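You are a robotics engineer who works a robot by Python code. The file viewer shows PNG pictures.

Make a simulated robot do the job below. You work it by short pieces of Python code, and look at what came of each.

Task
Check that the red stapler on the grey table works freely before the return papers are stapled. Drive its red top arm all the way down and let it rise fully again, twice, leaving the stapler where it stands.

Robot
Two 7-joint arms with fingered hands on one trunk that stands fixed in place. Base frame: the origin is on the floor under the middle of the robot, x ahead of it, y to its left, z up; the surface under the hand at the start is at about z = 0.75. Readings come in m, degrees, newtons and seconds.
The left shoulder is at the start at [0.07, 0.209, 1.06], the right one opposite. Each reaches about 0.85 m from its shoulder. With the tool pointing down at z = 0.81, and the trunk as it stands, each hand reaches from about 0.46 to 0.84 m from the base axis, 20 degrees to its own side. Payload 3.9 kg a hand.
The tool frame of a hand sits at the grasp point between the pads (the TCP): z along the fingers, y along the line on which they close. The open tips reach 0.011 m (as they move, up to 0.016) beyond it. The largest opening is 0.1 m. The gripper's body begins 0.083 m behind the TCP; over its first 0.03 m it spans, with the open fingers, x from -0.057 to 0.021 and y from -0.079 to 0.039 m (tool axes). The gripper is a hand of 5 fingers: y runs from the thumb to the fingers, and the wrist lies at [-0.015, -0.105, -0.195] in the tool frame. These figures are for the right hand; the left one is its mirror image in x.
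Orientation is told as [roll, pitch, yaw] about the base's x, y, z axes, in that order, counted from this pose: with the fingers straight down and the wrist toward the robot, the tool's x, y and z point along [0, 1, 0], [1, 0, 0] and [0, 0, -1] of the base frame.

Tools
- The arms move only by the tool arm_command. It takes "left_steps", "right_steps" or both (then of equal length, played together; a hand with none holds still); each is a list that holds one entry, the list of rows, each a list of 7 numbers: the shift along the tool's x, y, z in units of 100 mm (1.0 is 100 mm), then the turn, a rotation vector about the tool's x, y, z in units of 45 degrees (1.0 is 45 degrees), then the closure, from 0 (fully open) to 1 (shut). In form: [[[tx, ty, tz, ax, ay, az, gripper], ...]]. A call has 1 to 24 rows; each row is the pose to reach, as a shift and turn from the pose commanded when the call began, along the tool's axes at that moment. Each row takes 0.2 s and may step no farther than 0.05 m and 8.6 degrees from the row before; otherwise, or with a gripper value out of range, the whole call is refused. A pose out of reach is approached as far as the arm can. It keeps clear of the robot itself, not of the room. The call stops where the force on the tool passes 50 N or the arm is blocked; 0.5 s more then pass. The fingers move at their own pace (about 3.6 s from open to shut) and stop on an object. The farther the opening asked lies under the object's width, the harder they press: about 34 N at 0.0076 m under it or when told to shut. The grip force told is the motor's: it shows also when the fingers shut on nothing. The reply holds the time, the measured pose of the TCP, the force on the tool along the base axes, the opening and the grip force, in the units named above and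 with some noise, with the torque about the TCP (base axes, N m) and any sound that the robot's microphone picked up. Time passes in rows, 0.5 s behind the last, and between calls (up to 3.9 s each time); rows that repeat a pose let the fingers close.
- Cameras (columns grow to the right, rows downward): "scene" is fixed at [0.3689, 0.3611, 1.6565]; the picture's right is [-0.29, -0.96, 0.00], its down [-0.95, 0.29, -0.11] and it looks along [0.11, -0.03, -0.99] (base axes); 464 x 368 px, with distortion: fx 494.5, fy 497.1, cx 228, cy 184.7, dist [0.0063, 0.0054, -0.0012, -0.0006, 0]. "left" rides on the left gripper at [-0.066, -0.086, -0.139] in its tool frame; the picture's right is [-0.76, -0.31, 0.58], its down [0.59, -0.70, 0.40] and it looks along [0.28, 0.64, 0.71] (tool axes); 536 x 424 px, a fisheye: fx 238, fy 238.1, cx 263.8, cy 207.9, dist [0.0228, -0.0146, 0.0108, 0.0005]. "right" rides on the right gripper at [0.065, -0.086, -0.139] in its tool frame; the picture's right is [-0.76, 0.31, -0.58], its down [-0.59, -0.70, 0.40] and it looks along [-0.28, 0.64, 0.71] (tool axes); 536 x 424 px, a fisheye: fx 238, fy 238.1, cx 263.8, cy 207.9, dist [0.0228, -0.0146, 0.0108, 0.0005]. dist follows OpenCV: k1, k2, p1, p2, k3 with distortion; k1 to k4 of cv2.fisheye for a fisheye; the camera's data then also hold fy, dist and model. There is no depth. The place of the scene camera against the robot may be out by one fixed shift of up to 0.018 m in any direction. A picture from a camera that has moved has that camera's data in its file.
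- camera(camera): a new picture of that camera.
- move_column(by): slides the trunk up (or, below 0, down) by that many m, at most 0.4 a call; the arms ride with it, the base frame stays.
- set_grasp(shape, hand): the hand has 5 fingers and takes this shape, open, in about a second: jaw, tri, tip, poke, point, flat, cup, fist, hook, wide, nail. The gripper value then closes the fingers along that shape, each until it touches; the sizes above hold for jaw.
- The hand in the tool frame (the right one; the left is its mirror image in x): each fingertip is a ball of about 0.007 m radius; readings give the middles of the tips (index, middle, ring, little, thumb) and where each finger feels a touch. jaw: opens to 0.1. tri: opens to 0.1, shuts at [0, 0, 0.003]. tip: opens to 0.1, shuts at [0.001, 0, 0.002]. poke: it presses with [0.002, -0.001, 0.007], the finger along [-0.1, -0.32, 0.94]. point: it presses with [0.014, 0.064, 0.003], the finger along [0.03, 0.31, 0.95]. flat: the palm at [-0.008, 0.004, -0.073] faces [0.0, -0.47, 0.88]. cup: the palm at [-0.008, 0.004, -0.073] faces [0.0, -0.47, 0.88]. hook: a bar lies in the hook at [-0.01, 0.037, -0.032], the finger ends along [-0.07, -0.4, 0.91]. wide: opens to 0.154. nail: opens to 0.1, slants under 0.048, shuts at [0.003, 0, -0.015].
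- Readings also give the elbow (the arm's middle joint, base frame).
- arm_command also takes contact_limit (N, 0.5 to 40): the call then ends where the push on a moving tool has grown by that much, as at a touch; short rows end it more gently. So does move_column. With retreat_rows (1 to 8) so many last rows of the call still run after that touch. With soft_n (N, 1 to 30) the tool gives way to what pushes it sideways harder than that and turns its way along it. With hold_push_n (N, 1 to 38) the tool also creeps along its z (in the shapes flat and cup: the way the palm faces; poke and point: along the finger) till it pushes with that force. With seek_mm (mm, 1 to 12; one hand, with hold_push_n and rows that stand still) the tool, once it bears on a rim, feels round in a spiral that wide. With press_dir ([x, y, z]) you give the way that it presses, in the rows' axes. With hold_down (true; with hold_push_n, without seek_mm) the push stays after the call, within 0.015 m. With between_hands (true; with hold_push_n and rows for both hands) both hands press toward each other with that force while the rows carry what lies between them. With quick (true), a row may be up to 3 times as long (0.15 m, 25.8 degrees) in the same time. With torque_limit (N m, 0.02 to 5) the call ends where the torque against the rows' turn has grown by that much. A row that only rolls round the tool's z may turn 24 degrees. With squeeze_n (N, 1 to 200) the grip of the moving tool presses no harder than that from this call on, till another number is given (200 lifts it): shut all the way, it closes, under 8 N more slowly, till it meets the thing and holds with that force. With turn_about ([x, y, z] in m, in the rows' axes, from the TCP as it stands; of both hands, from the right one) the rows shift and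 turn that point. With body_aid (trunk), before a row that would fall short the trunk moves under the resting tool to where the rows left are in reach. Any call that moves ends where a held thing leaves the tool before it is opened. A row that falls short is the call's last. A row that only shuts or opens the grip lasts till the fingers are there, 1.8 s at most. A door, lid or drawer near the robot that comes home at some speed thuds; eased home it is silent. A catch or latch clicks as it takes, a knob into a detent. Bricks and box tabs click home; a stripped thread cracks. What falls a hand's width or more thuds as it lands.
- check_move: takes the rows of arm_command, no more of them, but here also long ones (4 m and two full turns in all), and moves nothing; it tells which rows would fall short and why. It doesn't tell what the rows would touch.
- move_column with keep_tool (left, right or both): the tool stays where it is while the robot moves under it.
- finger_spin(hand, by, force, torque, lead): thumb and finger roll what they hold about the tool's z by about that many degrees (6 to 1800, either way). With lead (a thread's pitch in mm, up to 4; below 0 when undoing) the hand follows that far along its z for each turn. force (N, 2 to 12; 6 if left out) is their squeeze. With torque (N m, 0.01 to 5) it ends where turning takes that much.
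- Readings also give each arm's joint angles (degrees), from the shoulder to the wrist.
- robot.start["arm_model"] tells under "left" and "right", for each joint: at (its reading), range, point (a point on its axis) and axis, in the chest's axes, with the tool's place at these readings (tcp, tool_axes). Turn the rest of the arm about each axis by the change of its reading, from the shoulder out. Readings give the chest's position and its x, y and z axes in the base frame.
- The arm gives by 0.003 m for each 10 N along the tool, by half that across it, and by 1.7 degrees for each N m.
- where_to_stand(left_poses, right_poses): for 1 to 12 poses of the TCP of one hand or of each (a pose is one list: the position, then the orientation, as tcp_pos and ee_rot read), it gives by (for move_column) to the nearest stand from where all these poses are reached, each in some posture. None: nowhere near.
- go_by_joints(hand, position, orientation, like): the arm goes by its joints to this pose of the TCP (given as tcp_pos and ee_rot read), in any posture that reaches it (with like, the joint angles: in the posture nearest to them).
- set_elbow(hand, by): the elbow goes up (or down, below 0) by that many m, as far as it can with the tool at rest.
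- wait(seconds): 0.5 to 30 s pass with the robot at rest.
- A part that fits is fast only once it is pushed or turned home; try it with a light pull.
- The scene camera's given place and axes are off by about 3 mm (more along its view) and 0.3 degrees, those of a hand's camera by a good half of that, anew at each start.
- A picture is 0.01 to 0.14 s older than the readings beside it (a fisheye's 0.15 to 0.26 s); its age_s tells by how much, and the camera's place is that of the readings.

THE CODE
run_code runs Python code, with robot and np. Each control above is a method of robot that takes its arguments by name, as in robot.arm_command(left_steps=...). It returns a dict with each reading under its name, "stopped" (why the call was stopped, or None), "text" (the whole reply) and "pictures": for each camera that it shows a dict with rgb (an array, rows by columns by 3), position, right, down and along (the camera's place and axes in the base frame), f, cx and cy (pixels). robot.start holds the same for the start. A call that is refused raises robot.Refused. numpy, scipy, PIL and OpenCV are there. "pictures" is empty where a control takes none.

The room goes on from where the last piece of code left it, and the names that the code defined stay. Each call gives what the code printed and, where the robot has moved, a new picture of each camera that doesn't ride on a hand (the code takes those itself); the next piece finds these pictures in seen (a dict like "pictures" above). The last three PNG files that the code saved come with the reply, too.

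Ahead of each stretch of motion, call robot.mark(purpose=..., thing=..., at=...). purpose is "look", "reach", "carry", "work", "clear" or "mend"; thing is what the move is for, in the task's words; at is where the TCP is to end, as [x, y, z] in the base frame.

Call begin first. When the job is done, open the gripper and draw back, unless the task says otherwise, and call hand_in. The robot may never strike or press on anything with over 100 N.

Request:
begin()

```text
The code runs in /workdir/runs/start0.
t: 0.0
left_tcp_pos: [0.4221, 0.5372, 0.9845]
left_ee_rot: [0.0, 0.0, 0.0]
left_ft_force: [-0.4, 0.4, -0.5]
left_ft_torque: [0.02, 0.02, -0.02]
left_opening: 0.0997
left_grasp_force: 0.0
left_shape: jaw
left_fingertips: [[-0.0059, 0.0549, 0.0005], [0.0113, 0.0567, 0.0046], [0.0283, 0.0583, 0.0005], [0.0432, 0.0536, -0.0204], [0.0006, -0.0577, 0.0033]]
left_joint angles: [153.9, 5.1, -62.3, 102.1, -132.6, 67.7, 68.1]
left_elbow: [0.2086, 0.2616, 1.3109]
right_tcp_pos: [0.4165, 0.1193, 1.0759]
right_ee_rot: [0.0, -0.2, 36.7]
right_ft_force: [-0.3, 0.4, 0.4]
right_ft_torque: [-0.02, 0.0, -0.01]
right_opening: 0.0997
right_grasp_force: 0.0
right_shape: jaw
right_fingertips: [[0.0055, 0.0551, 0.0006], [-0.0115, 0.0569, 0.0043], [-0.0274, 0.0572, -0.0001], [-0.0427, 0.053, -0.021], [-0.0003, -0.0582, 0.0035]]
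right_joint angles: [156.8, 14.9, 62.7, 105.9, 113.3, 54.7, -152.9]
right_elbow: [0.1941, -0.2578, 1.3198]
trunk travel left (down, up): [-0.702, 0.138]
chest position: [-0.0007, -0.0003, 1.0602]
chest axes: [[1.0, 0.0, 0.0], [0.0, 1.0, 0.0], [0.0, 0.0, 1.0]]
at 0 s; pictures: scene
```

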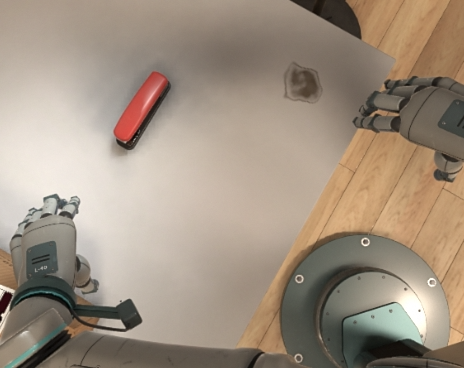

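```python
from PIL import Image
import cv2
print(robot.start.keys())
sc=robot.start['pictures']['scene']
print({k:v for k,v in sc.items() if k!='rgb'})
Image.fromarray(sc['rgb']).crop((90,50,200,170)).resize((880,960),Image.BICUBIC).save('s.png')
L=robot.camera(camera='left')['pictures']['left']; R=robot.camera(camera='right')['pictures']['right']
Image.fromarray(L['rgb']).resize((1072,848),Image.BICUBIC).save('l.png');Image.fromarray(R['rgb']).resize((1072,848),Image.BICUBIC).save('r.png')
print({k:v for k,v in L.items() if k!='rgb'})
print({k:v for k,v in R.items() if k!='rgb'})
print(robot.start['arm_model'])
```

```text
dict_keys(['stopped', 'text', 't', 'left_tcp_pos', 'left_ee_rot', 'left_ft_force', 'left_ft_torque', 'left_opening', 'left_grasp_force', 'left_shape', 'left_fingertips', 'left_joint angles', 'left_elbow', 'right_tcp_pos', 'right_ee_rot', 'right_ft_force', 'right_ft_torque', 'right_opening', 'right_grasp_force', 'right_shape', 'right_fingertips', 'right_joint angles', 'right_elbow', 'trunk travel left (down, up)', 'chest position', 'chest axes', 'pictures', 'arm_model'])
{'position': array([0.3689, 0.3611, 1.6565]), 'right': array([-0.2901, -0.957 ,  0.    ]), 'down': array([-0.9512,  0.2884, -0.1098]), 'along': array([ 0.1051, -0.0319, -0.994 ]), 'f': 494.5, 'cx': 228.0, 'cy': 184.7, 'fy': 497.1, 'dist': array([ 0.0063,  0.0054, -0.0012, -0.0006,  0.    ]), 'model': 'radial', 'age_s': 0.057}
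{'position': array([0.337 , 0.4725, 1.1248]), 'right': array([-0.3067, -0.7572, -0.5767]), 'down': array([-0.7038,  0.5884, -0.3982]), 'along': array([ 0.6409,  0.2837, -0.7133]), 'f': 238.0, 'cx': 263.8, 'cy': 207.9, 'fy': 238.1, 'dist': array([ 0.0228, -0.0146,  0.0108,  0.0005]), 'model': 'fisheye', 'age_s': 0.159}
{'position': array([0.3073, 0.1196, 1.2141]), 'right': array([ 0.699 , -0.4219,  0.5774]), 'down': array([-0.2081, -0.8925, -0.4003]), 'along': array([ 0.6842,  0.1596, -0.7116]), 'f': 238.0, 'cx': 263.8, 'cy': 207.9, 'fy': 238.1, 'dist': array([ 0.0228, -0.0146,  0.0108,  0.0005]), 'model': 'fisheye', 'age_s': 0.214}
{'left': {'at': [153.88, 5.07, -62.29, 102.14, -132.64, 67.68, 68.05], 'range': [[-66.0, 170.0], [-23.0, 147.0], [-147.0, 147.0], [2.0, 144.0], [-164.0, 164.0], [-164.0, 164.0], [-172.0, 172.0]], 'point': [[0.07, 0.1395, 0.0], [0.07, 0.2087, 0.0], [0.1079, 0.2164, 0.0773], [0.2077, 0.2604, 0.2495], [0.2533, 0.3594, 0.2245], [0.3179, 0.5526, 0.1198], [0.3511, 0.5526, 0.0759]], 'axis': [[0.0, -1.0, 0.0], [-0.8979, 0.0, 0.4403], [-0.4386, -0.0884, -0.8943], [-0.8129, 0.4632, 0.3529], [-0.2823, -0.8435, 0.457], [-0.9425, -0.3233, -0.0845], [-0.6022, -0.0002, 0.7984]], 'slides': [False, False, False, False, False, False, False], 'tcp': [0.4232, 0.5376, -0.0751], 'tool_axes': [[0.0003, 1.0, 0.0005], [1.0, -0.0003, 0.0005], [0.0005, 0.0005, -1.0]]}, 'right': {'at': [156.77, 14.9, 62.67, 105.92, 113.3, 54.71, -152.94], 'range': [[-66.0, 170.0], [-23.0, 147.0], [-147.0, 147.0], [2.0, 144.0], [-164.0, 164.0], [-164.0, 164.0], [-172.0, 172.0]], 'point': [[0.07, -0.1395, 0.0], [0.07, -0.2088, 0.0], [0.1029, -0.231, 0.0768], [0.195, -0.2573, 0.2567], [0.2519, -0.1611, 0.259], [0.3407, 0.0442, 0.2096], [0.3672, 0.0641, 0.1657]], 'axis': [[0.0, -1.0, 0.0], [0.9189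, 0.0, -0.3944], [0.3812, -0.2571, 0.888], [-0.7698, 0.4437, 0.4589], [0.3878, 0.8961, -0.2159], [-0.4729, 0.6095, -0.6363], [0.4821, 0.3616, -0.798]], 'slides': [False, False, False, False, False, False, False], 'tcp': [0.416, 0.1194, 0.0147], 'tool_axes': [[-0.5997, 0.8003, 0.0004], [0.8003, 0.5997, 0.0011], [0.0006, 0.0009, -1.0]]}}
at 0 s; pictures: s.png, l.png, r.png
```

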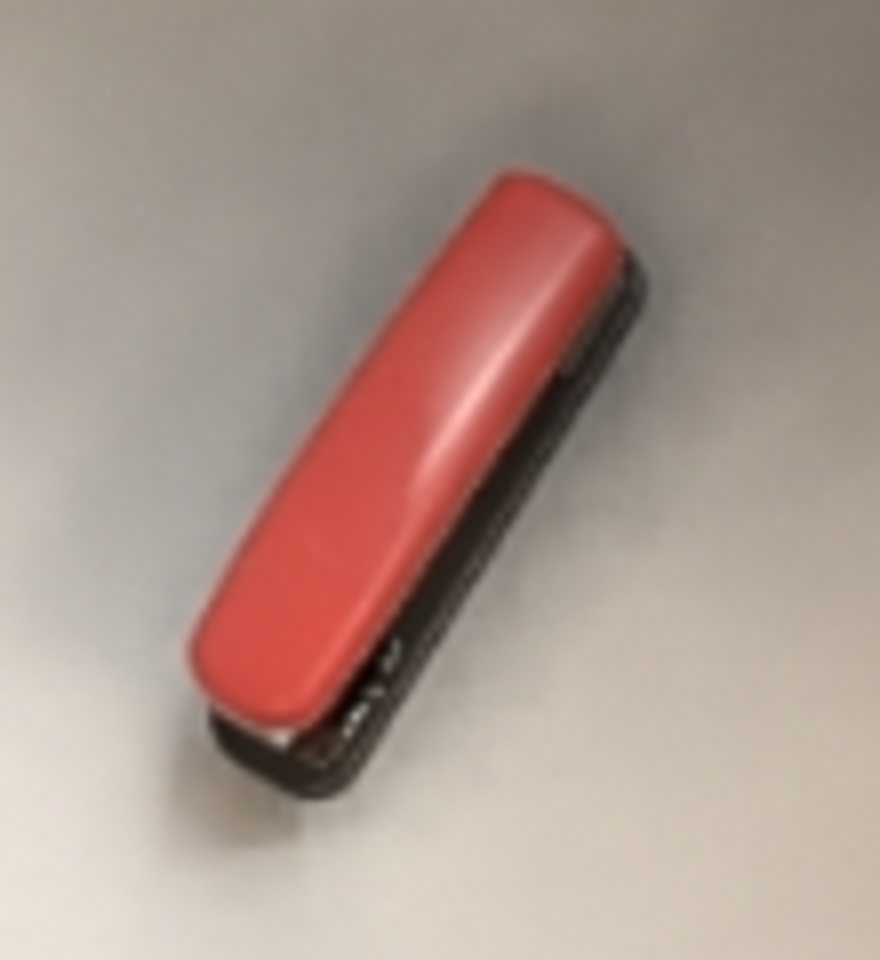

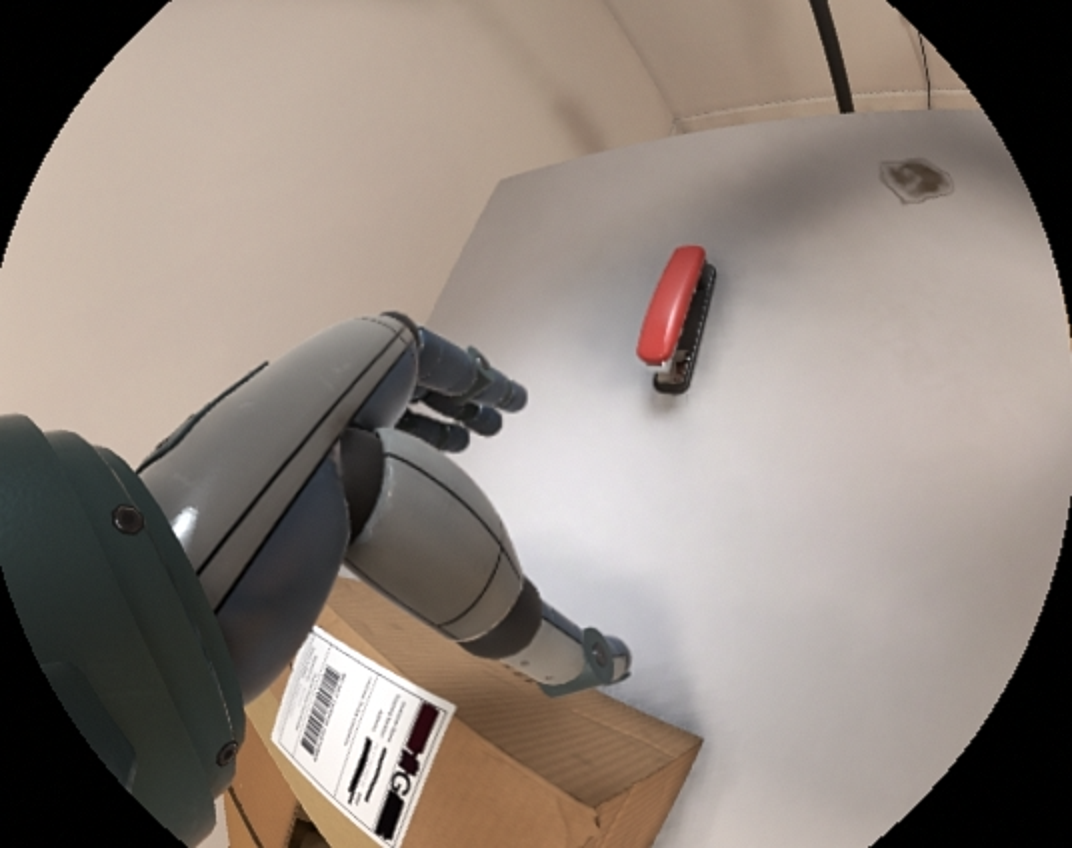

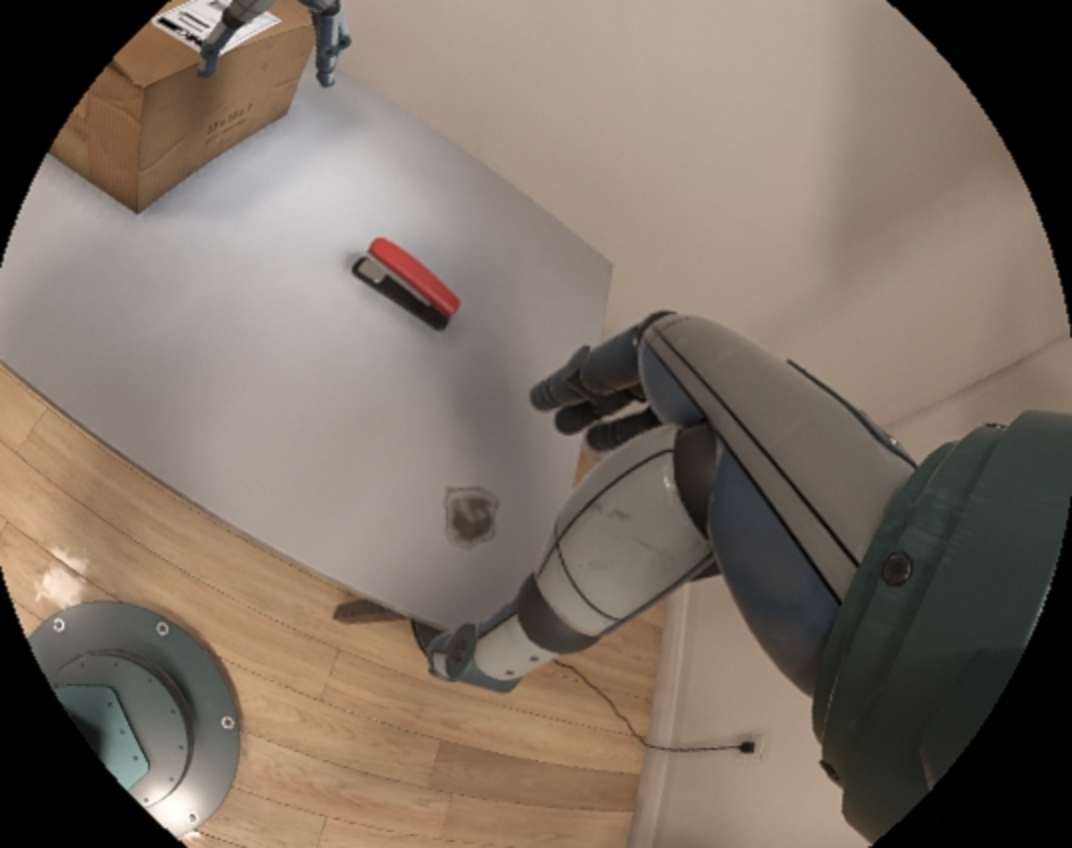

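```python
def crop(P,box,s,name):
    im=Image.fromarray(P['rgb']).crop(box); im.resize((im.width*s,im.height*s),Image.BICUBIC).save(name)
crop(L,(300,110,380,210),10,'l.png'); crop(R,(165,105,245,180),12,'r.png')
def ray(P,u,v):
    K=np.array([[P['f'],0,P['cx']],[0,P['fy'],P['cy']],[0,0,1.]])
    p=np.array([[[u,v]]],float)
    if P['model']=='fisheye': q=cv2.fisheye.undistortPoints(p,K,np.array(P['dist']))[0,0]
    else: q=cv2.undistortPoints(p,K,np.array(P['dist']))[0,0]
    d=P['right']*q[0]+P['down']*q[1]+P['along']; return np.array(P['position']),d/np.linalg.norm(d)
def onz(P,u,v,z):
    o,d=ray(P,u,v); return o+d*(z-o[2])/d[2]
def tri(*obs):
    A=np.zeros((3,3));b=np.zeros(3);rs=[]
    for P,u,v in obs:
        o,d=ray(P,u,v);M=np.eye(3)-np.outer(d,d);A+=M;b+=M@o;rs.append((o,M))
    x=np.linalg.solve(A,b); return x,[round(float(np.linalg.norm(M@(x-o))),4) for o,M in rs]
def proj(P,X):
    X=np.atleast_2d(X)-P['position']; c=np.stack([X@P['right'],X@P['down'],X@P['along']],1)
    K=np.array([[P['f'],0,P['cx']],[0,P['fy'],P['cy']],[0,0,1.]])
    if P['model']=='fisheye': return cv2.fisheye.projectPoints(c[None],np.zeros(3),np.zeros(3),K,np.array(P['dist']))[0][0]
    return cv2.projectPoints(c,np.zeros(3),np.zeros(3),K,np.array(P['dist']))[0][:,0]
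np.set_printoptions(precision=4,suppress=True)
def redmask(P):
    a=P['rgb'].astype(float); return (a[...,0]>1.6*a[...,1])&(a[...,0]>1.5*a[...,2])&(a[...,0]>90)&(abs(a[...,1]-a[...,2])<20)
print('stain',tri((sc,302.5,83),(L,458,89.5),(R,235.5,257.5)), tri((L,458,89.5),(R,235.5,257.5)))
```

```text
stain (array([0.6028, 0.1348, 0.7541]), [0.0088, 0.0055, 0.0039]) (array([0.6001, 0.1308, 0.7558]), [0.0009, 0.0009])
at 0 s; pictures: l.png, r.png
```

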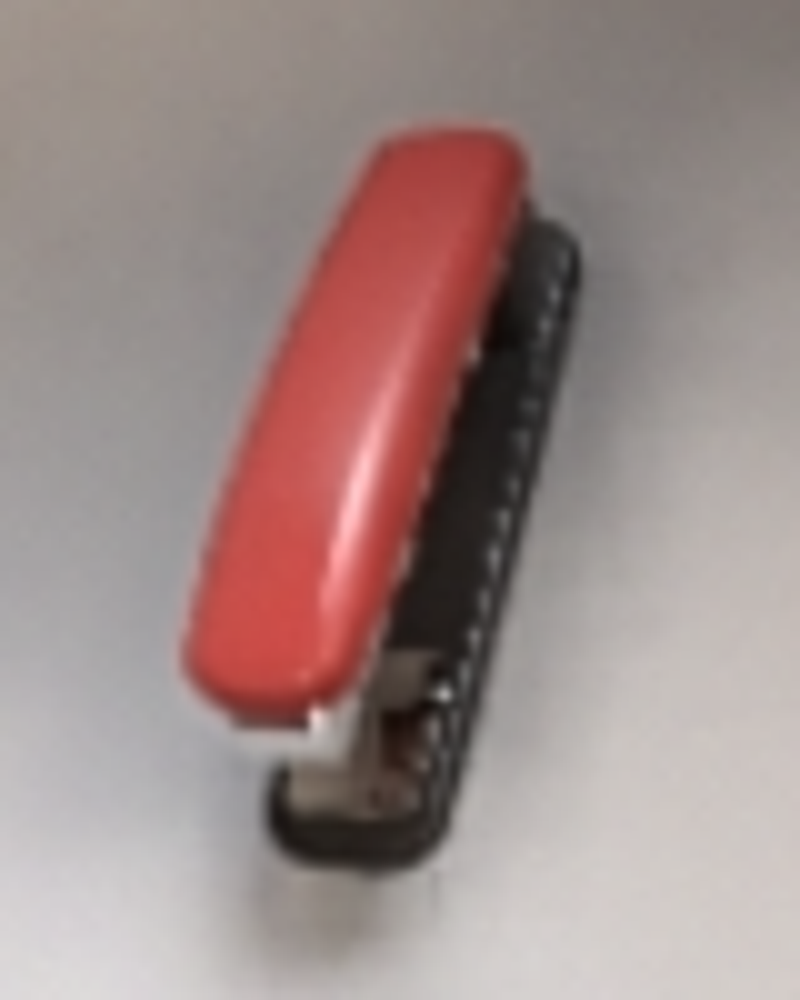

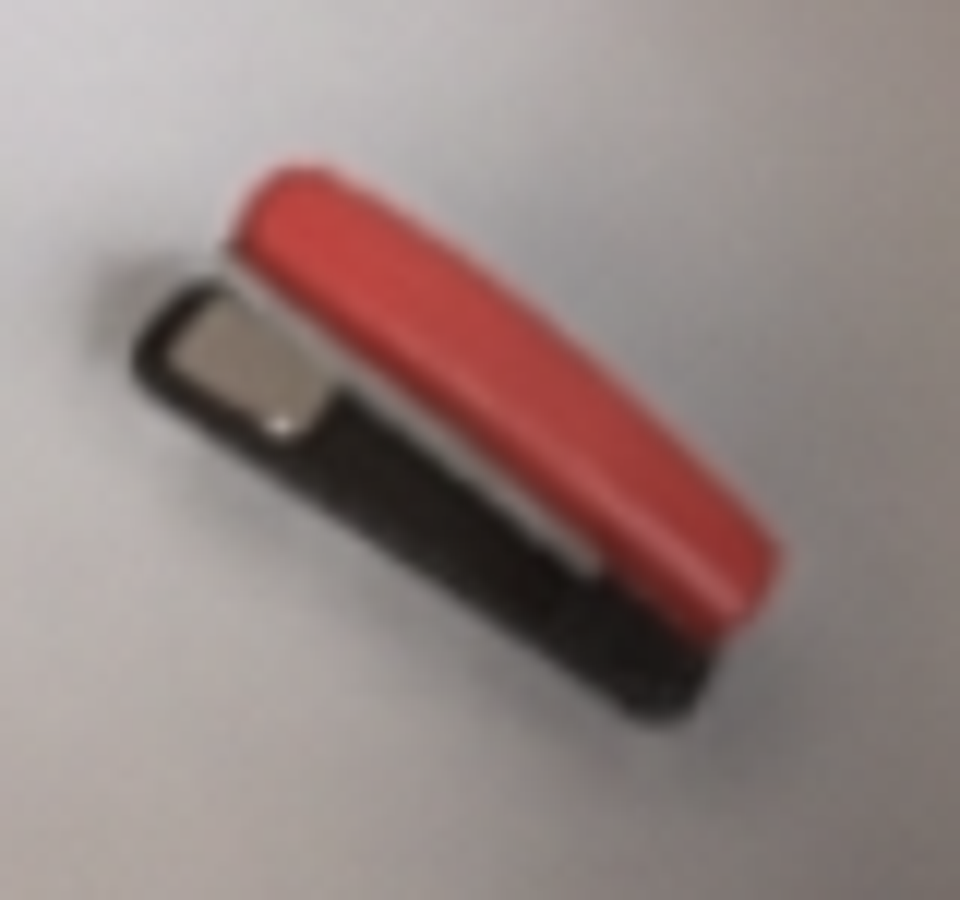

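```python
l=lambda x,y:(L,300+x/10-.5,110+y/10-.5)
r=lambda x,y:(R,165+x/12-.5,105+y/12-.5)
s=lambda x,y:(sc,90+x/8-.5,50+y/8-.5)
pts={'front red':(l(262,700),r(255,200),s(235,705)),
'rear red':(l(455,130),r(765,590),s(570,190)),
'base front':(l(350,860),r(160,315),s(255,778)),
'anvil corner':(l(448,655),r(290,440),s(397,645)),
'base rear right':(l(578,250),r(660,722),s(645,290)),
'base front right':(l(430,860),r(135,375),s(335,795)),
}
for k,(a,b,c) in pts.items():
    x,e=tri(a,b); print(k,x,e,'scene at z',onz(*c,x[2]), tri(a,b,c))
for P,box in((L,(300,110,380,210)),(R,(165,105,245,180)),(sc,(90,50,200,170))):
    m=redmask(P); mm=np.zeros_like(m); mm[box[1]:box[3],box[0]:box[2]]=m[box[1]:box[3],box[0]:box[2]]
    v,u=np.nonzero(mm); P['c']=(u.mean(),v.mean()); print(P['c'],len(u))
x,e=tri((L,*L['c']),(R,*R['c']));print(x,e,onz(sc,*sc['c'],x[2]))
print('box',tri((L,351,370),(R,69,106)),tri((L,298,404),(R,72,44)), onz(R,143,57,.752), onz(R,143,57,.752))
```

```text
front red [0.5873 0.4761 0.8058] [0.001, 0.001] scene at z [0.5929 0.4924 0.8058] (array([0.5934, 0.4842, 0.7989]), [0.0079, 0.0025, 0.0092])
rear red [0.679  0.3762 0.7949] [0.0003, 0.0003] scene at z [0.6866 0.3909 0.7949] (array([0.6858, 0.3821, 0.7895]), [0.0074, 0.0026, 0.0093])
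base front [0.582  0.4812 0.7615] [0.0003, 0.0003] scene at z [0.5869 0.4994 0.7615] (array([0.5879, 0.4901, 0.7535]), [0.0088, 0.0019, 0.0104])
anvil corner [0.6015 0.4438 0.7646] [0.001, 0.001] scene at z [0.6064 0.4595 0.7646] (array([0.6067, 0.4508, 0.7584]), [0.0075, 0.0028, 0.0093])
base rear right [0.6681 0.3674 0.7576] [0.0003, 0.0003] scene at z [0.6723 0.382  0.7576] (array([0.6723, 0.373 , 0.7535]), [0.0066, 0.0031, 0.0092])
base front right [0.5746 0.4694 0.7562] [0.0001, 0.0001] scene at z [0.5791 0.4836 0.7562] (array([0.5795, 0.4763, 0.7497]), [0.007, 0.0016, 0.0082])
(np.float64(334.7732558139535), np.float64(151.96608527131784)) 1032
(np.float64(206.94809688581316), np.float64(137.06228373702422)) 578
(np.float64(139.4643099932019), np.float64(106.54996600951733)) 1471
[0.6368 0.4319 0.7935] [0.0005, 0.0005] [0.6395 0.4441 0.7935]
box (array([0.3113, 0.5954, 0.7551]), [0.0007, 0.0007]) (array([0.3108, 0.594 , 0.9283]), [0.0003, 0.0003]) [0.55   0.8194 0.752 ] [0.55   0.8194 0.752 ]
at 0 s; pictures: none, as the robot has not moved
```

```python
from scipy.spatial.transform import Rotation as Rot
R0=np.array([[0,1,0],[1,0,0],[0,0,-1.]]).T
def Rm(rpy): return Rot.from_euler('xyz',rpy,degrees=True).as_matrix()@R0
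def rows_to(cur,rpy,tgt,n,g=0.,ease=True):
    d=Rm(rpy).T@(np.array(tgt)-np.array(cur)); out=[]
    for i in range(1,n+1):
        t=i/n; t=(1-np.cos(np.pi*t))/2 if ease else t
        out.append([*map(float,d*t*10),0,0,0,g])
    return out
def show(o):
    print({k:o[k] for k in ('t','stopped','left_tcp_pos','left_ee_rot','left_ft_force','left_ft_torque','left_fingertips')})
hover=[0.600,0.4625,0.85]
rows=rows_to(robot.start['left_tcp_pos'],[0,0,0],hover,9)
print(robot.check_move(left_steps=[rows+rows_to(robot.start['left_tcp_pos'],[0,0,0],[0.6,0.4625,0.78],1)])['text'])
robot.mark(purpose='reach',thing='red top arm of the stapler',at=hover)
o=robot.set_grasp(shape='poke',hand='left'); show(o)
o=robot.arm_command(left_steps=[rows]); print(o['text'])
L2=robot.camera(camera='left')['pictures']['left']; R2=robot.camera(camera='right')['pictures']['right']
Image.fromarray(L2['rgb']).resize((1072,848),Image.BICUBIC).save('l.png'); crop(R2,(165,85,245,180),10,'r.png')
```

```text
every row is in reach
left fingertips at the last pose, as now bent (base frame): [[0.656, 0.457, 0.781], [0.658, 0.474, 0.777], [0.659, 0.491, 0.781], [0.655, 0.506, 0.802], [0.543, 0.463, 0.778]]
{'t': 1.6, 'stopped': None, 'left_tcp_pos': [0.422, 0.5372, 0.9845], 'left_ee_rot': [0.0, 0.0, 0.0], 'left_ft_force': [0.4, -0.6, -0.3], 'left_ft_torque': [-0.02, -0.03, -0.02], 'left_fingertips': [[-0.0032, 0.0068, 0.0015], [0.01, -0.0098, -0.0287], [0.0243, -0.014, -0.0335], [0.0377, -0.0129, -0.0419], [-0.0108, 0.0021, -0.0368]]}
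t: 3.9
left_tcp_pos: [0.6004, 0.463, 0.8527]
left_ee_rot: [0.0, 0.0, 0.0]
left_ft_force: [-0.2, 0.0, 0.4]
left_ft_torque: [0.07, 0.01, 0.02]
left_opening: 0.0
left_grasp_force: 0.2
left_shape: poke
left_fingertips: [[-0.0029, 0.0025, -0.0002], [0.0089, -0.0116, -0.0323], [0.025, -0.0169, -0.0413], [0.0351, -0.0163, -0.0477], [-0.0065, -0.0037, -0.0391]]
left_joint angles: [126.7, 3.8, -43.0, 84.4, -108.8, 50.4, 80.9]
left_elbow: [0.3141, 0.2462, 1.2126]
right_tcp_pos: [0.4164, 0.1193, 1.076]
right_ee_rot: [0.0, -0.2, 36.7]
right_ft_force: [0.7, 0.9, -0.1]
right_ft_torque: [0.02, 0.02, 0.03]
right_opening: 0.0997
right_grasp_force: 0.0
right_shape: jaw
right_fingertips: [[0.0055, 0.0551, 0.0006], [-0.0115, 0.0569, 0.0043], [-0.0274, 0.0572, -0.0001], [-0.0427, 0.053, -0.021], [-0.0003, -0.0582, 0.0035]]
right_joint angles: [156.8, 14.9, 62.7, 105.9, 113.3, 54.7, -153.0]
right_elbow: [0.1941, -0.2578, 1.3198]
left joints allow a turn about the tool's z of: [70.0, -30.0]
trunk travel left (down, up): [-0.702, 0.138]
chest position: [-0.0009, -0.0003, 1.0601]
chest axes: [[1.0, 0.0, 0.0002], [0.0, 1.0, 0.0], [-0.0002, 0.0, 1.0]]
at 4 s; pictures: scene, l.png, r.png
```

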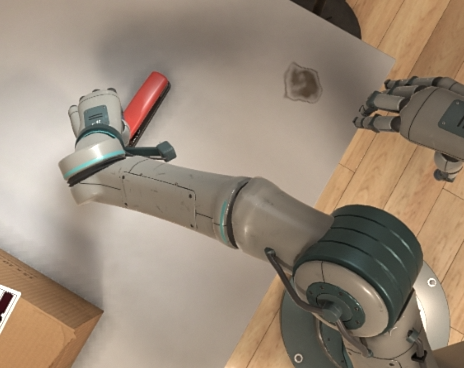

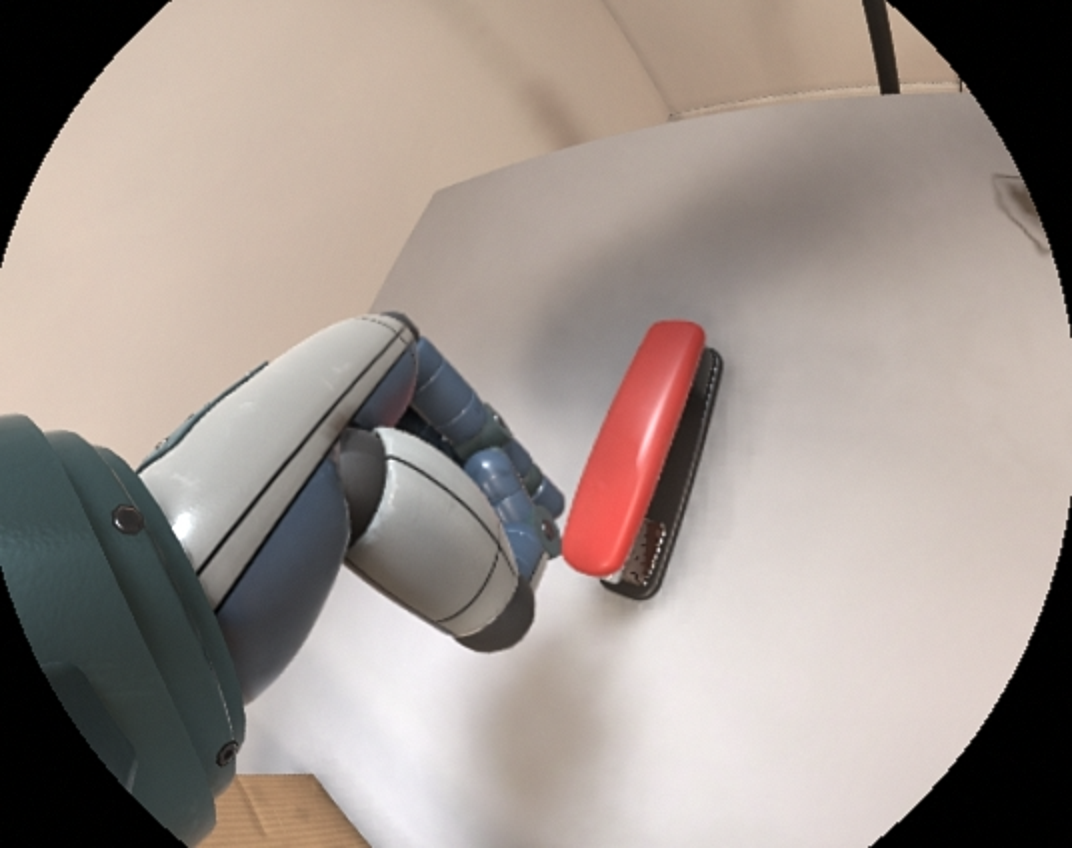

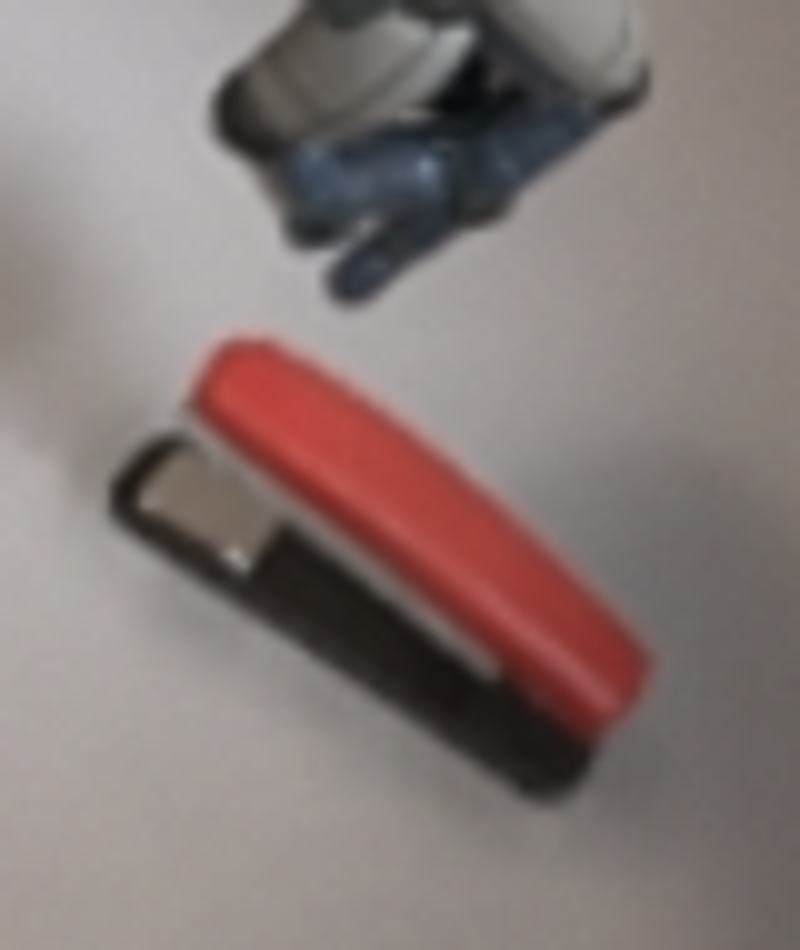

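```python
l2=lambda x,y:(L2,x/2-.5,y/2-.5)
print(tri(l2(584,570),l(262,700),r(255,200)), tri(l2(679,322),l(455,130),r(765,590)), tri(l2(622,594),l(350,860),r(160,315)))
print('tip',tri(l2(549,502),(R2,165+35.3-.5,85+28-.5)))
# visual hull of red part
def msk(P,box):
    a=P['rgb'].astype(float); m=(a[...,0]>1.45*a[...,1])&(a[...,0]>80)
    mm=np.zeros(m.shape,np.uint8); mm[box[1]:box[3],box[0]:box[2]]=m[box[1]:box[3],box[0]:box[2]]
    n,lab,st,_=cv2.connectedComponentsWithStats(cv2.morphologyEx(mm,cv2.MORPH_OPEN,np.ones((3,3)))); k=1+np.argmax(st[1:,4])
    v,u=np.nonzero(lab==k); return cv2.convexHull(np.stack([u,v],1))[:,0].astype(float)
H=[(L,msk(L,(300,110,380,210))),(R,msk(R,(165,105,245,180))),(L2,msk(L2,(275,150,365,300))),(sc,msk(sc,(90,50,200,170)))]
from scipy.optimize import least_squares
ang=np.linspace(0,2*np.pi,72,endpoint=False); D=np.stack([np.cos(ang),np.sin(ang)],1)
def model(p):
    cx,cy,cz,yaw,pit,a,w,h,tw,th,rc=p[:11]
    S=np.sin(np.linspace(-np.pi/2,np.pi/2,61)); ph=np.linspace(0,np.pi,21)
    e=(1-np.abs(S)**rc+1e-9)**(1/3.)
    W=w*(1-tw*S**2)*e; Hh=h*(1-th*S**2)*e
    X=np.stack([np.repeat(S*a,21),np.outer(W,np.sign(np.cos(ph))*np.abs(np.cos(ph))**.55).ravel(),np.outer(Hh,np.abs(np.sin(ph))**.55).ravel()],1)
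    return Rot.from_euler('yz',[pit,yaw]).apply(X)+[cx,cy,cz]
def res(p):
    X=model(p); out=[]
    for P,h in H:
        q=proj(P,X+(np.r_[p[11:13],0] if P is sc else 0)); out.append((q@D.T).max(0)-(h@D.T).max(0)-.2)
    return np.concatenate(out)
f=least_squares(res,[.633,.426,.79,-.83,.1,.07,.018,.018,.1,.3,12,.005,.015],x_scale=[.01]*3+[.1,.1]+[.01]*3+[.3,.3,5,.01,.01])
print(f.x,np.degrees(f.x[3:5]),f.fun.std())
X=model(f.x).reshape(61,21,3); print(X[::3,10])
```

```text
(array([0.588 , 0.476 , 0.8052]), [0.0009, 0.0008, 0.0013]) (array([0.6781, 0.3756, 0.7954]), [0.0011, 0.001, 0.0001]) (array([0.5828, 0.4809, 0.7607]), [0.0013, 0.0006, 0.0009])
tip (array([0.5938, 0.4541, 0.8606]), [0.0005, 0.0005])
[ 0.6354  0.4259  0.7954 -0.8355  0.0891  0.0701  0.0194  0.0108  0.0333
  0.4723  9.1078  0.0042  0.0158] [-47.8734   5.106 ] 0.5471201844045259
[[0.5885 0.4777 0.8016]
 [0.5893 0.4769 0.8043]
 [0.5911 0.4749 0.8057]
 [0.594  0.4717 0.8068]
 [0.5979 0.4674 0.8075]
 [0.6027 0.462  0.8079]
 [0.6084 0.4558 0.8081]
 [0.6147 0.4488 0.808 ]
 [0.6215 0.4412 0.8076]
 [0.6287 0.4333 0.807 ]
 [0.636  0.4252 0.8062]
 [0.6433 0.4171 0.8051]
 [0.6505 0.4092 0.8038]
 [0.6572 0.4017 0.8023]
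 [0.6635 0.3948 0.8007]
 [0.669  0.3887 0.7991]
 [0.6737 0.3835 0.7974]
 [0.6775 0.3793 0.7957]
 [0.6802 0.3763 0.7939]
 [0.6818 0.3745 0.792 ]
 [0.6822 0.3741 0.7892]]
at 4 s; pictures: none, as the robot has not moved
```

```python
def path_rows(cur,pts):
    return [[*map(float,(R0.T@(np.array(p)-np.array(cur)))*10),0,0,0,0.] for p in pts]
cur=np.array([0.6002,0.4628,0.8520]); xy=np.array([0.5976,0.4671])
pts=[np.r_[cur[:2]+(xy-cur[:2])*min(1,i/4),cur[2]-0.005*i] for i in range(1,7)]+[np.r_[xy,0.822-0.002*i] for i in range(1,19)]
robot.mark(purpose='work',thing='red top arm of the stapler',at=[*map(float,pts[-1])])
o=robot.arm_command(left_steps=[path_rows(cur,pts)],contact_limit=18); print(o['text'])
def look():
    global L3,R3
    L3=robot.camera(camera='left')['pictures']['left']; R3=robot.camera(camera='right')['pictures']['right']
    crop(L3,(220,130,380,320),5,'l.png'); crop(R3,(165,85,245,180),10,'r.png')
look()
```

```text
t: 9.2
left_tcp_pos: [0.5982, 0.4687, 0.8001]
left_ee_rot: [0.0, -0.3, 0.0]
left_ft_force: [-1.7, 1.1, 4.9]
left_ft_torque: [-0.04, -0.01, -0.01]
left_opening: 0.0
left_grasp_force: 0.0
left_shape: poke
left_fingertips: [[-0.0029, 0.0025, -0.0002], [0.0089, -0.0116, -0.0323], [0.025, -0.0169, -0.0413], [0.0351, -0.0163, -0.0477], [-0.0065, -0.0037, -0.0391]]
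left_touch: [[-0.0055, 0.0046, 0.0083], -, -, -, -]
left_joint angles: [121.9, 8.3, -38.7, 82.9, -102.2, 45.8, 74.5]
left_elbow: [0.3222, 0.2687, 1.1894]
right_tcp_pos: [0.4156, 0.1194, 1.075]
right_ee_rot: [0.0, 0.0, 36.9]
right_ft_force: [-0.4, 0.5, -0.1]
right_ft_torque: [0.04, 0.0, -0.04]
right_opening: 0.0997
right_grasp_force: 0.0
right_shape: jaw
right_fingertips: [[0.0055, 0.0551, 0.0006], [-0.0115, 0.0569, 0.0043], [-0.0274, 0.0572, -0.0001], [-0.0427, 0.053, -0.021], [-0.0003, -0.0582, 0.0035]]
right_joint angles: [156.7, 14.9, 62.6, 106.0, 113.3, 54.6, -152.9]
right_elbow: [0.1949, -0.2588, 1.3155]
left joints allow a turn about the tool's z of: [70.0, -40.0]
trunk travel left (down, up): [-0.703, 0.137]
chest position: [-0.0014, -0.0005, 1.0607]
chest axes: [[1.0, 0.0, 0.0013], [0.0, 1.0, 0.0003], [-0.0013, -0.0003, 1.0]]
heard: thud
stopped in row 24 (left hand): the force on the tool changed by as much as was asked; the commanded pose now lies on the row's line, as far along as the tool got
at 9 s; pictures: scene, l.png, r.png
```

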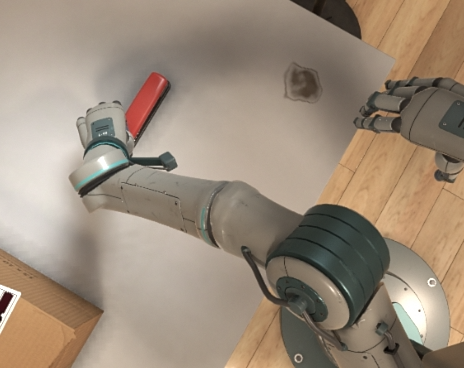

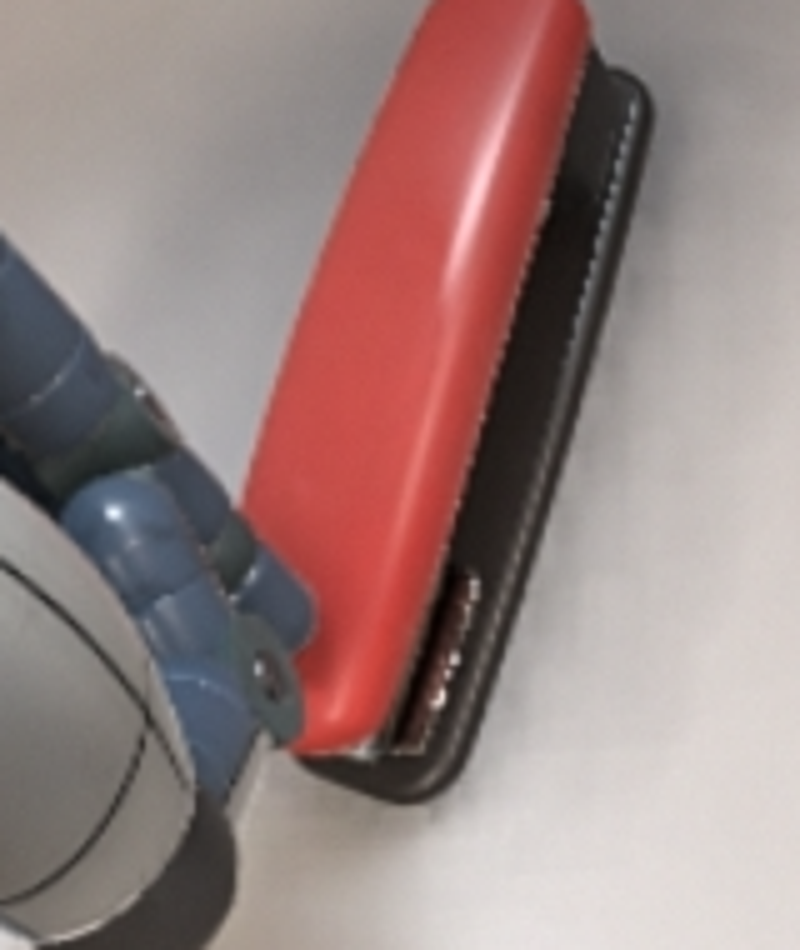

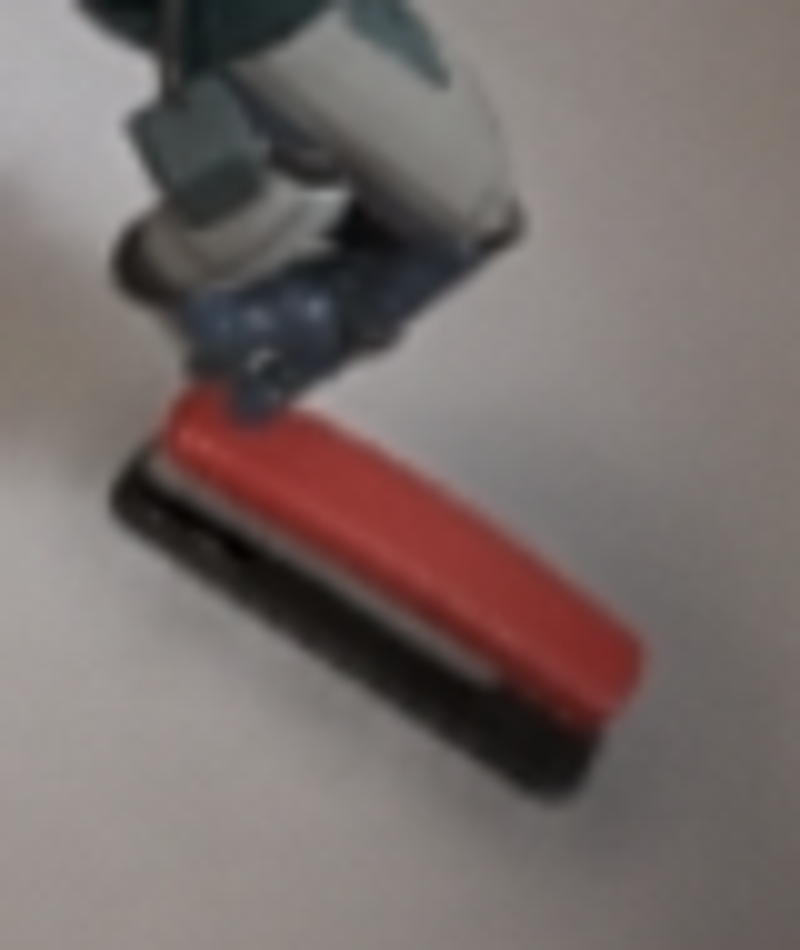

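```python
def down(d,n,still=2,**k):
    rows=[[0,0,d*10*i/n,0,0,0,0.] for i in range(1,n+1)]; rows+=[rows[-1]]*still
    o=robot.arm_command(left_steps=[rows],**k)
    print({k:o.get(k) for k in ('t','stopped','left_tcp_pos','left_ee_rot','left_ft_force','left_touch','heard')},o['left_fingertips'][0],[x for x in o['text'].split('\n') if 'heard' in x or 'mean' in x]); return o
robot.mark(purpose='work',thing='red top arm of the stapler',at=[0.598,0.468,0.79])
o=down(0.009,4)
if o['stopped'] is None and o['left_ft_force'][2]<26: o=down(0.004,2)
look()
```

```text
{'t': 10.8, 'stopped': None, 'left_tcp_pos': [0.6005, 0.4665, 0.7959], 'left_ee_rot': [0.0, -0.8, 0.0], 'left_ft_force': [1.4, 2.8, 12.8], 'left_touch': [[-0.0069, -0.0049, 0.0051], None, None, None, None], 'heard': None} [-0.0044, -0.0066, -0.004] ['left_mean force: [1.55, 2.8, 14.34]', 'right_mean force: [-0.12, 0.23, 0.06]']
{'t': 11.7, 'stopped': None, 'left_tcp_pos': [0.601, 0.4678, 0.7947], 'left_ee_rot': [-0.1, -0.8, 0.0], 'left_ft_force': [1.7, 1.6, 16.1], 'left_touch': [[-0.0071, -0.0062, 0.003], None, None, None, None], 'heard': None} [-0.0039, -0.0076, -0.0038] ['left_mean force: [2.36, 2.25, 15.09]', 'right_mean force: [-0.04, 0.13, 0.41]']
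at 12 s; pictures: scene, l.png, r.png
```

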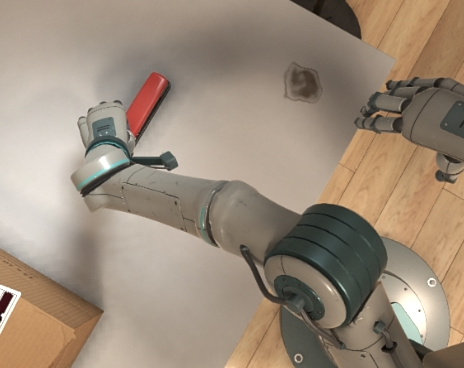

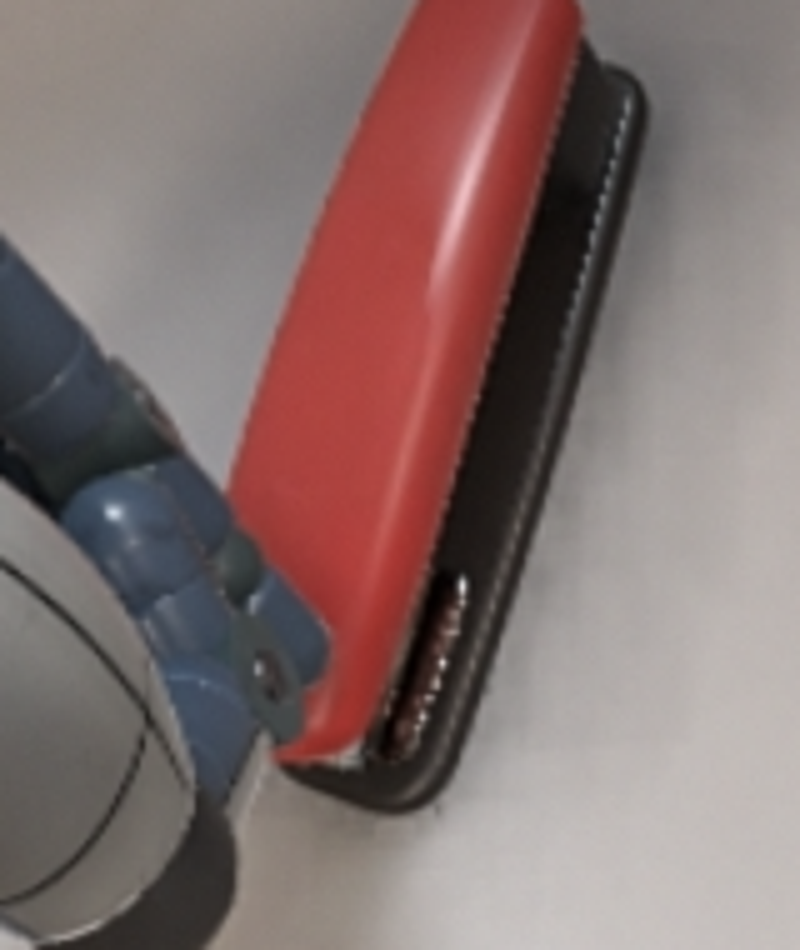

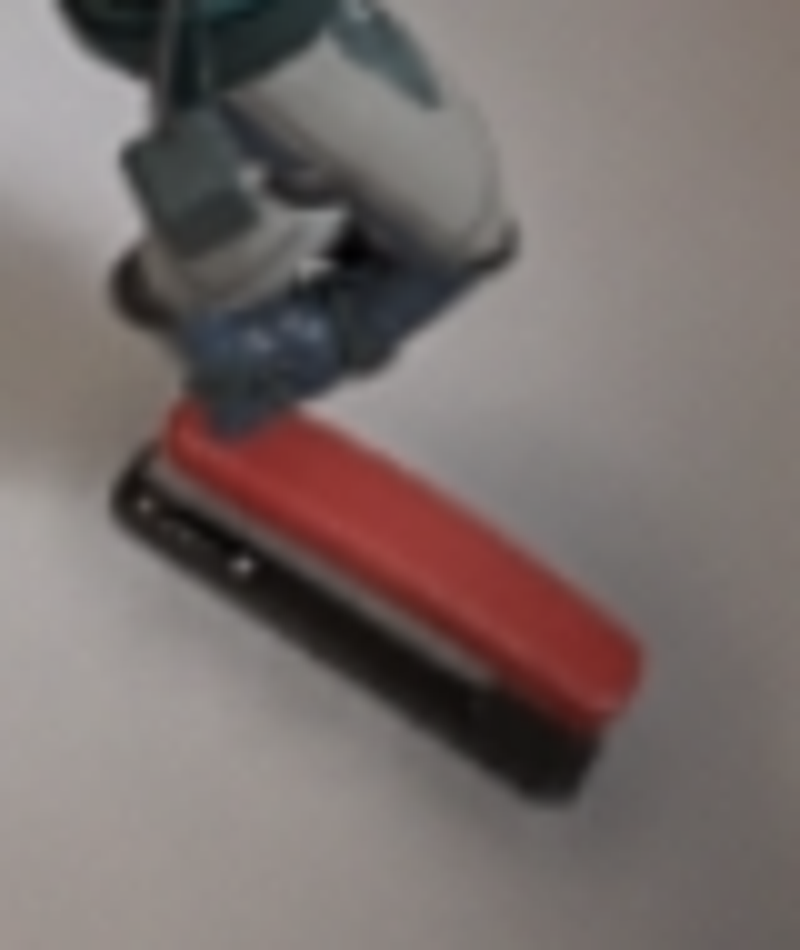

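```python
def avg(cam,n=8):
    Ps=[robot.camera(camera=cam)['pictures'][cam] for _ in range(n)]
    P=dict(Ps[-1]); P['rgb']=np.mean([p['rgb'] for p in Ps],0).astype(np.uint8); return P
def cropg(P,box,s,name,g=0.6):
    a=(255*(P['rgb']/255.)**g).astype(np.uint8); im=Image.fromarray(a).crop(box); im.resize((im.width*s,im.height*s),Image.LANCZOS).save(name)
cropg(L3,(265,235,335,305),14,'l.png'); cropg(R3,(168,112,238,172),14,'r.png'); cropg(L2,(275,250,345,310),14,'l2.png')
print('mag front-right-bottom at rest',tri(l(335,762),r(218,265),l2(615,583)))
p0=f.x.copy()
H3=[(L3,msk(L3,(262,100,365,300))),(R3,msk(R3,(165,105,245,180)))]
ax=np.array([np.cos(p0[3]),np.sin(p0[3]),0]); side=np.array([-ax[1],ax[0],0])
print(ax,side)
l3=lambda x,y:(L3,220+x/5-.5,130+y/5-.5); r3=lambda x,y:(R3,165+x/10-.5,85+y/10-.5)
def onside(ob,pt):
    o_,d=ray(*ob); return o_+d*((pt-o_)@side)/(d@side)
m=tri(l(335,762),r(218,265),l2(615,583))[0]
print((m-p0[:3])@side, onside(l3(358,768),m), onside(r3(148,470),m))
print('anvil',tri(l(448,655),r(290,440),l3(468,575),l2(666,524)))
```

```text
mag front-right-bottom at rest (array([0.5822, 0.4719, 0.7882]), [0.0008, 0.0011, 0.0013])
[ 0.6708 -0.7417  0.    ] [0.7417 0.6708 0.    ]
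-0.008556696753032576 [0.5828 0.4713 0.7661] [0.5808 0.4735 0.7665]
anvil (array([0.6018, 0.4423, 0.7646]), [0.0017, 0.0018, 0.0014, 0.0013])
at 12 s; pictures: l.png, r.png, l2.png
```

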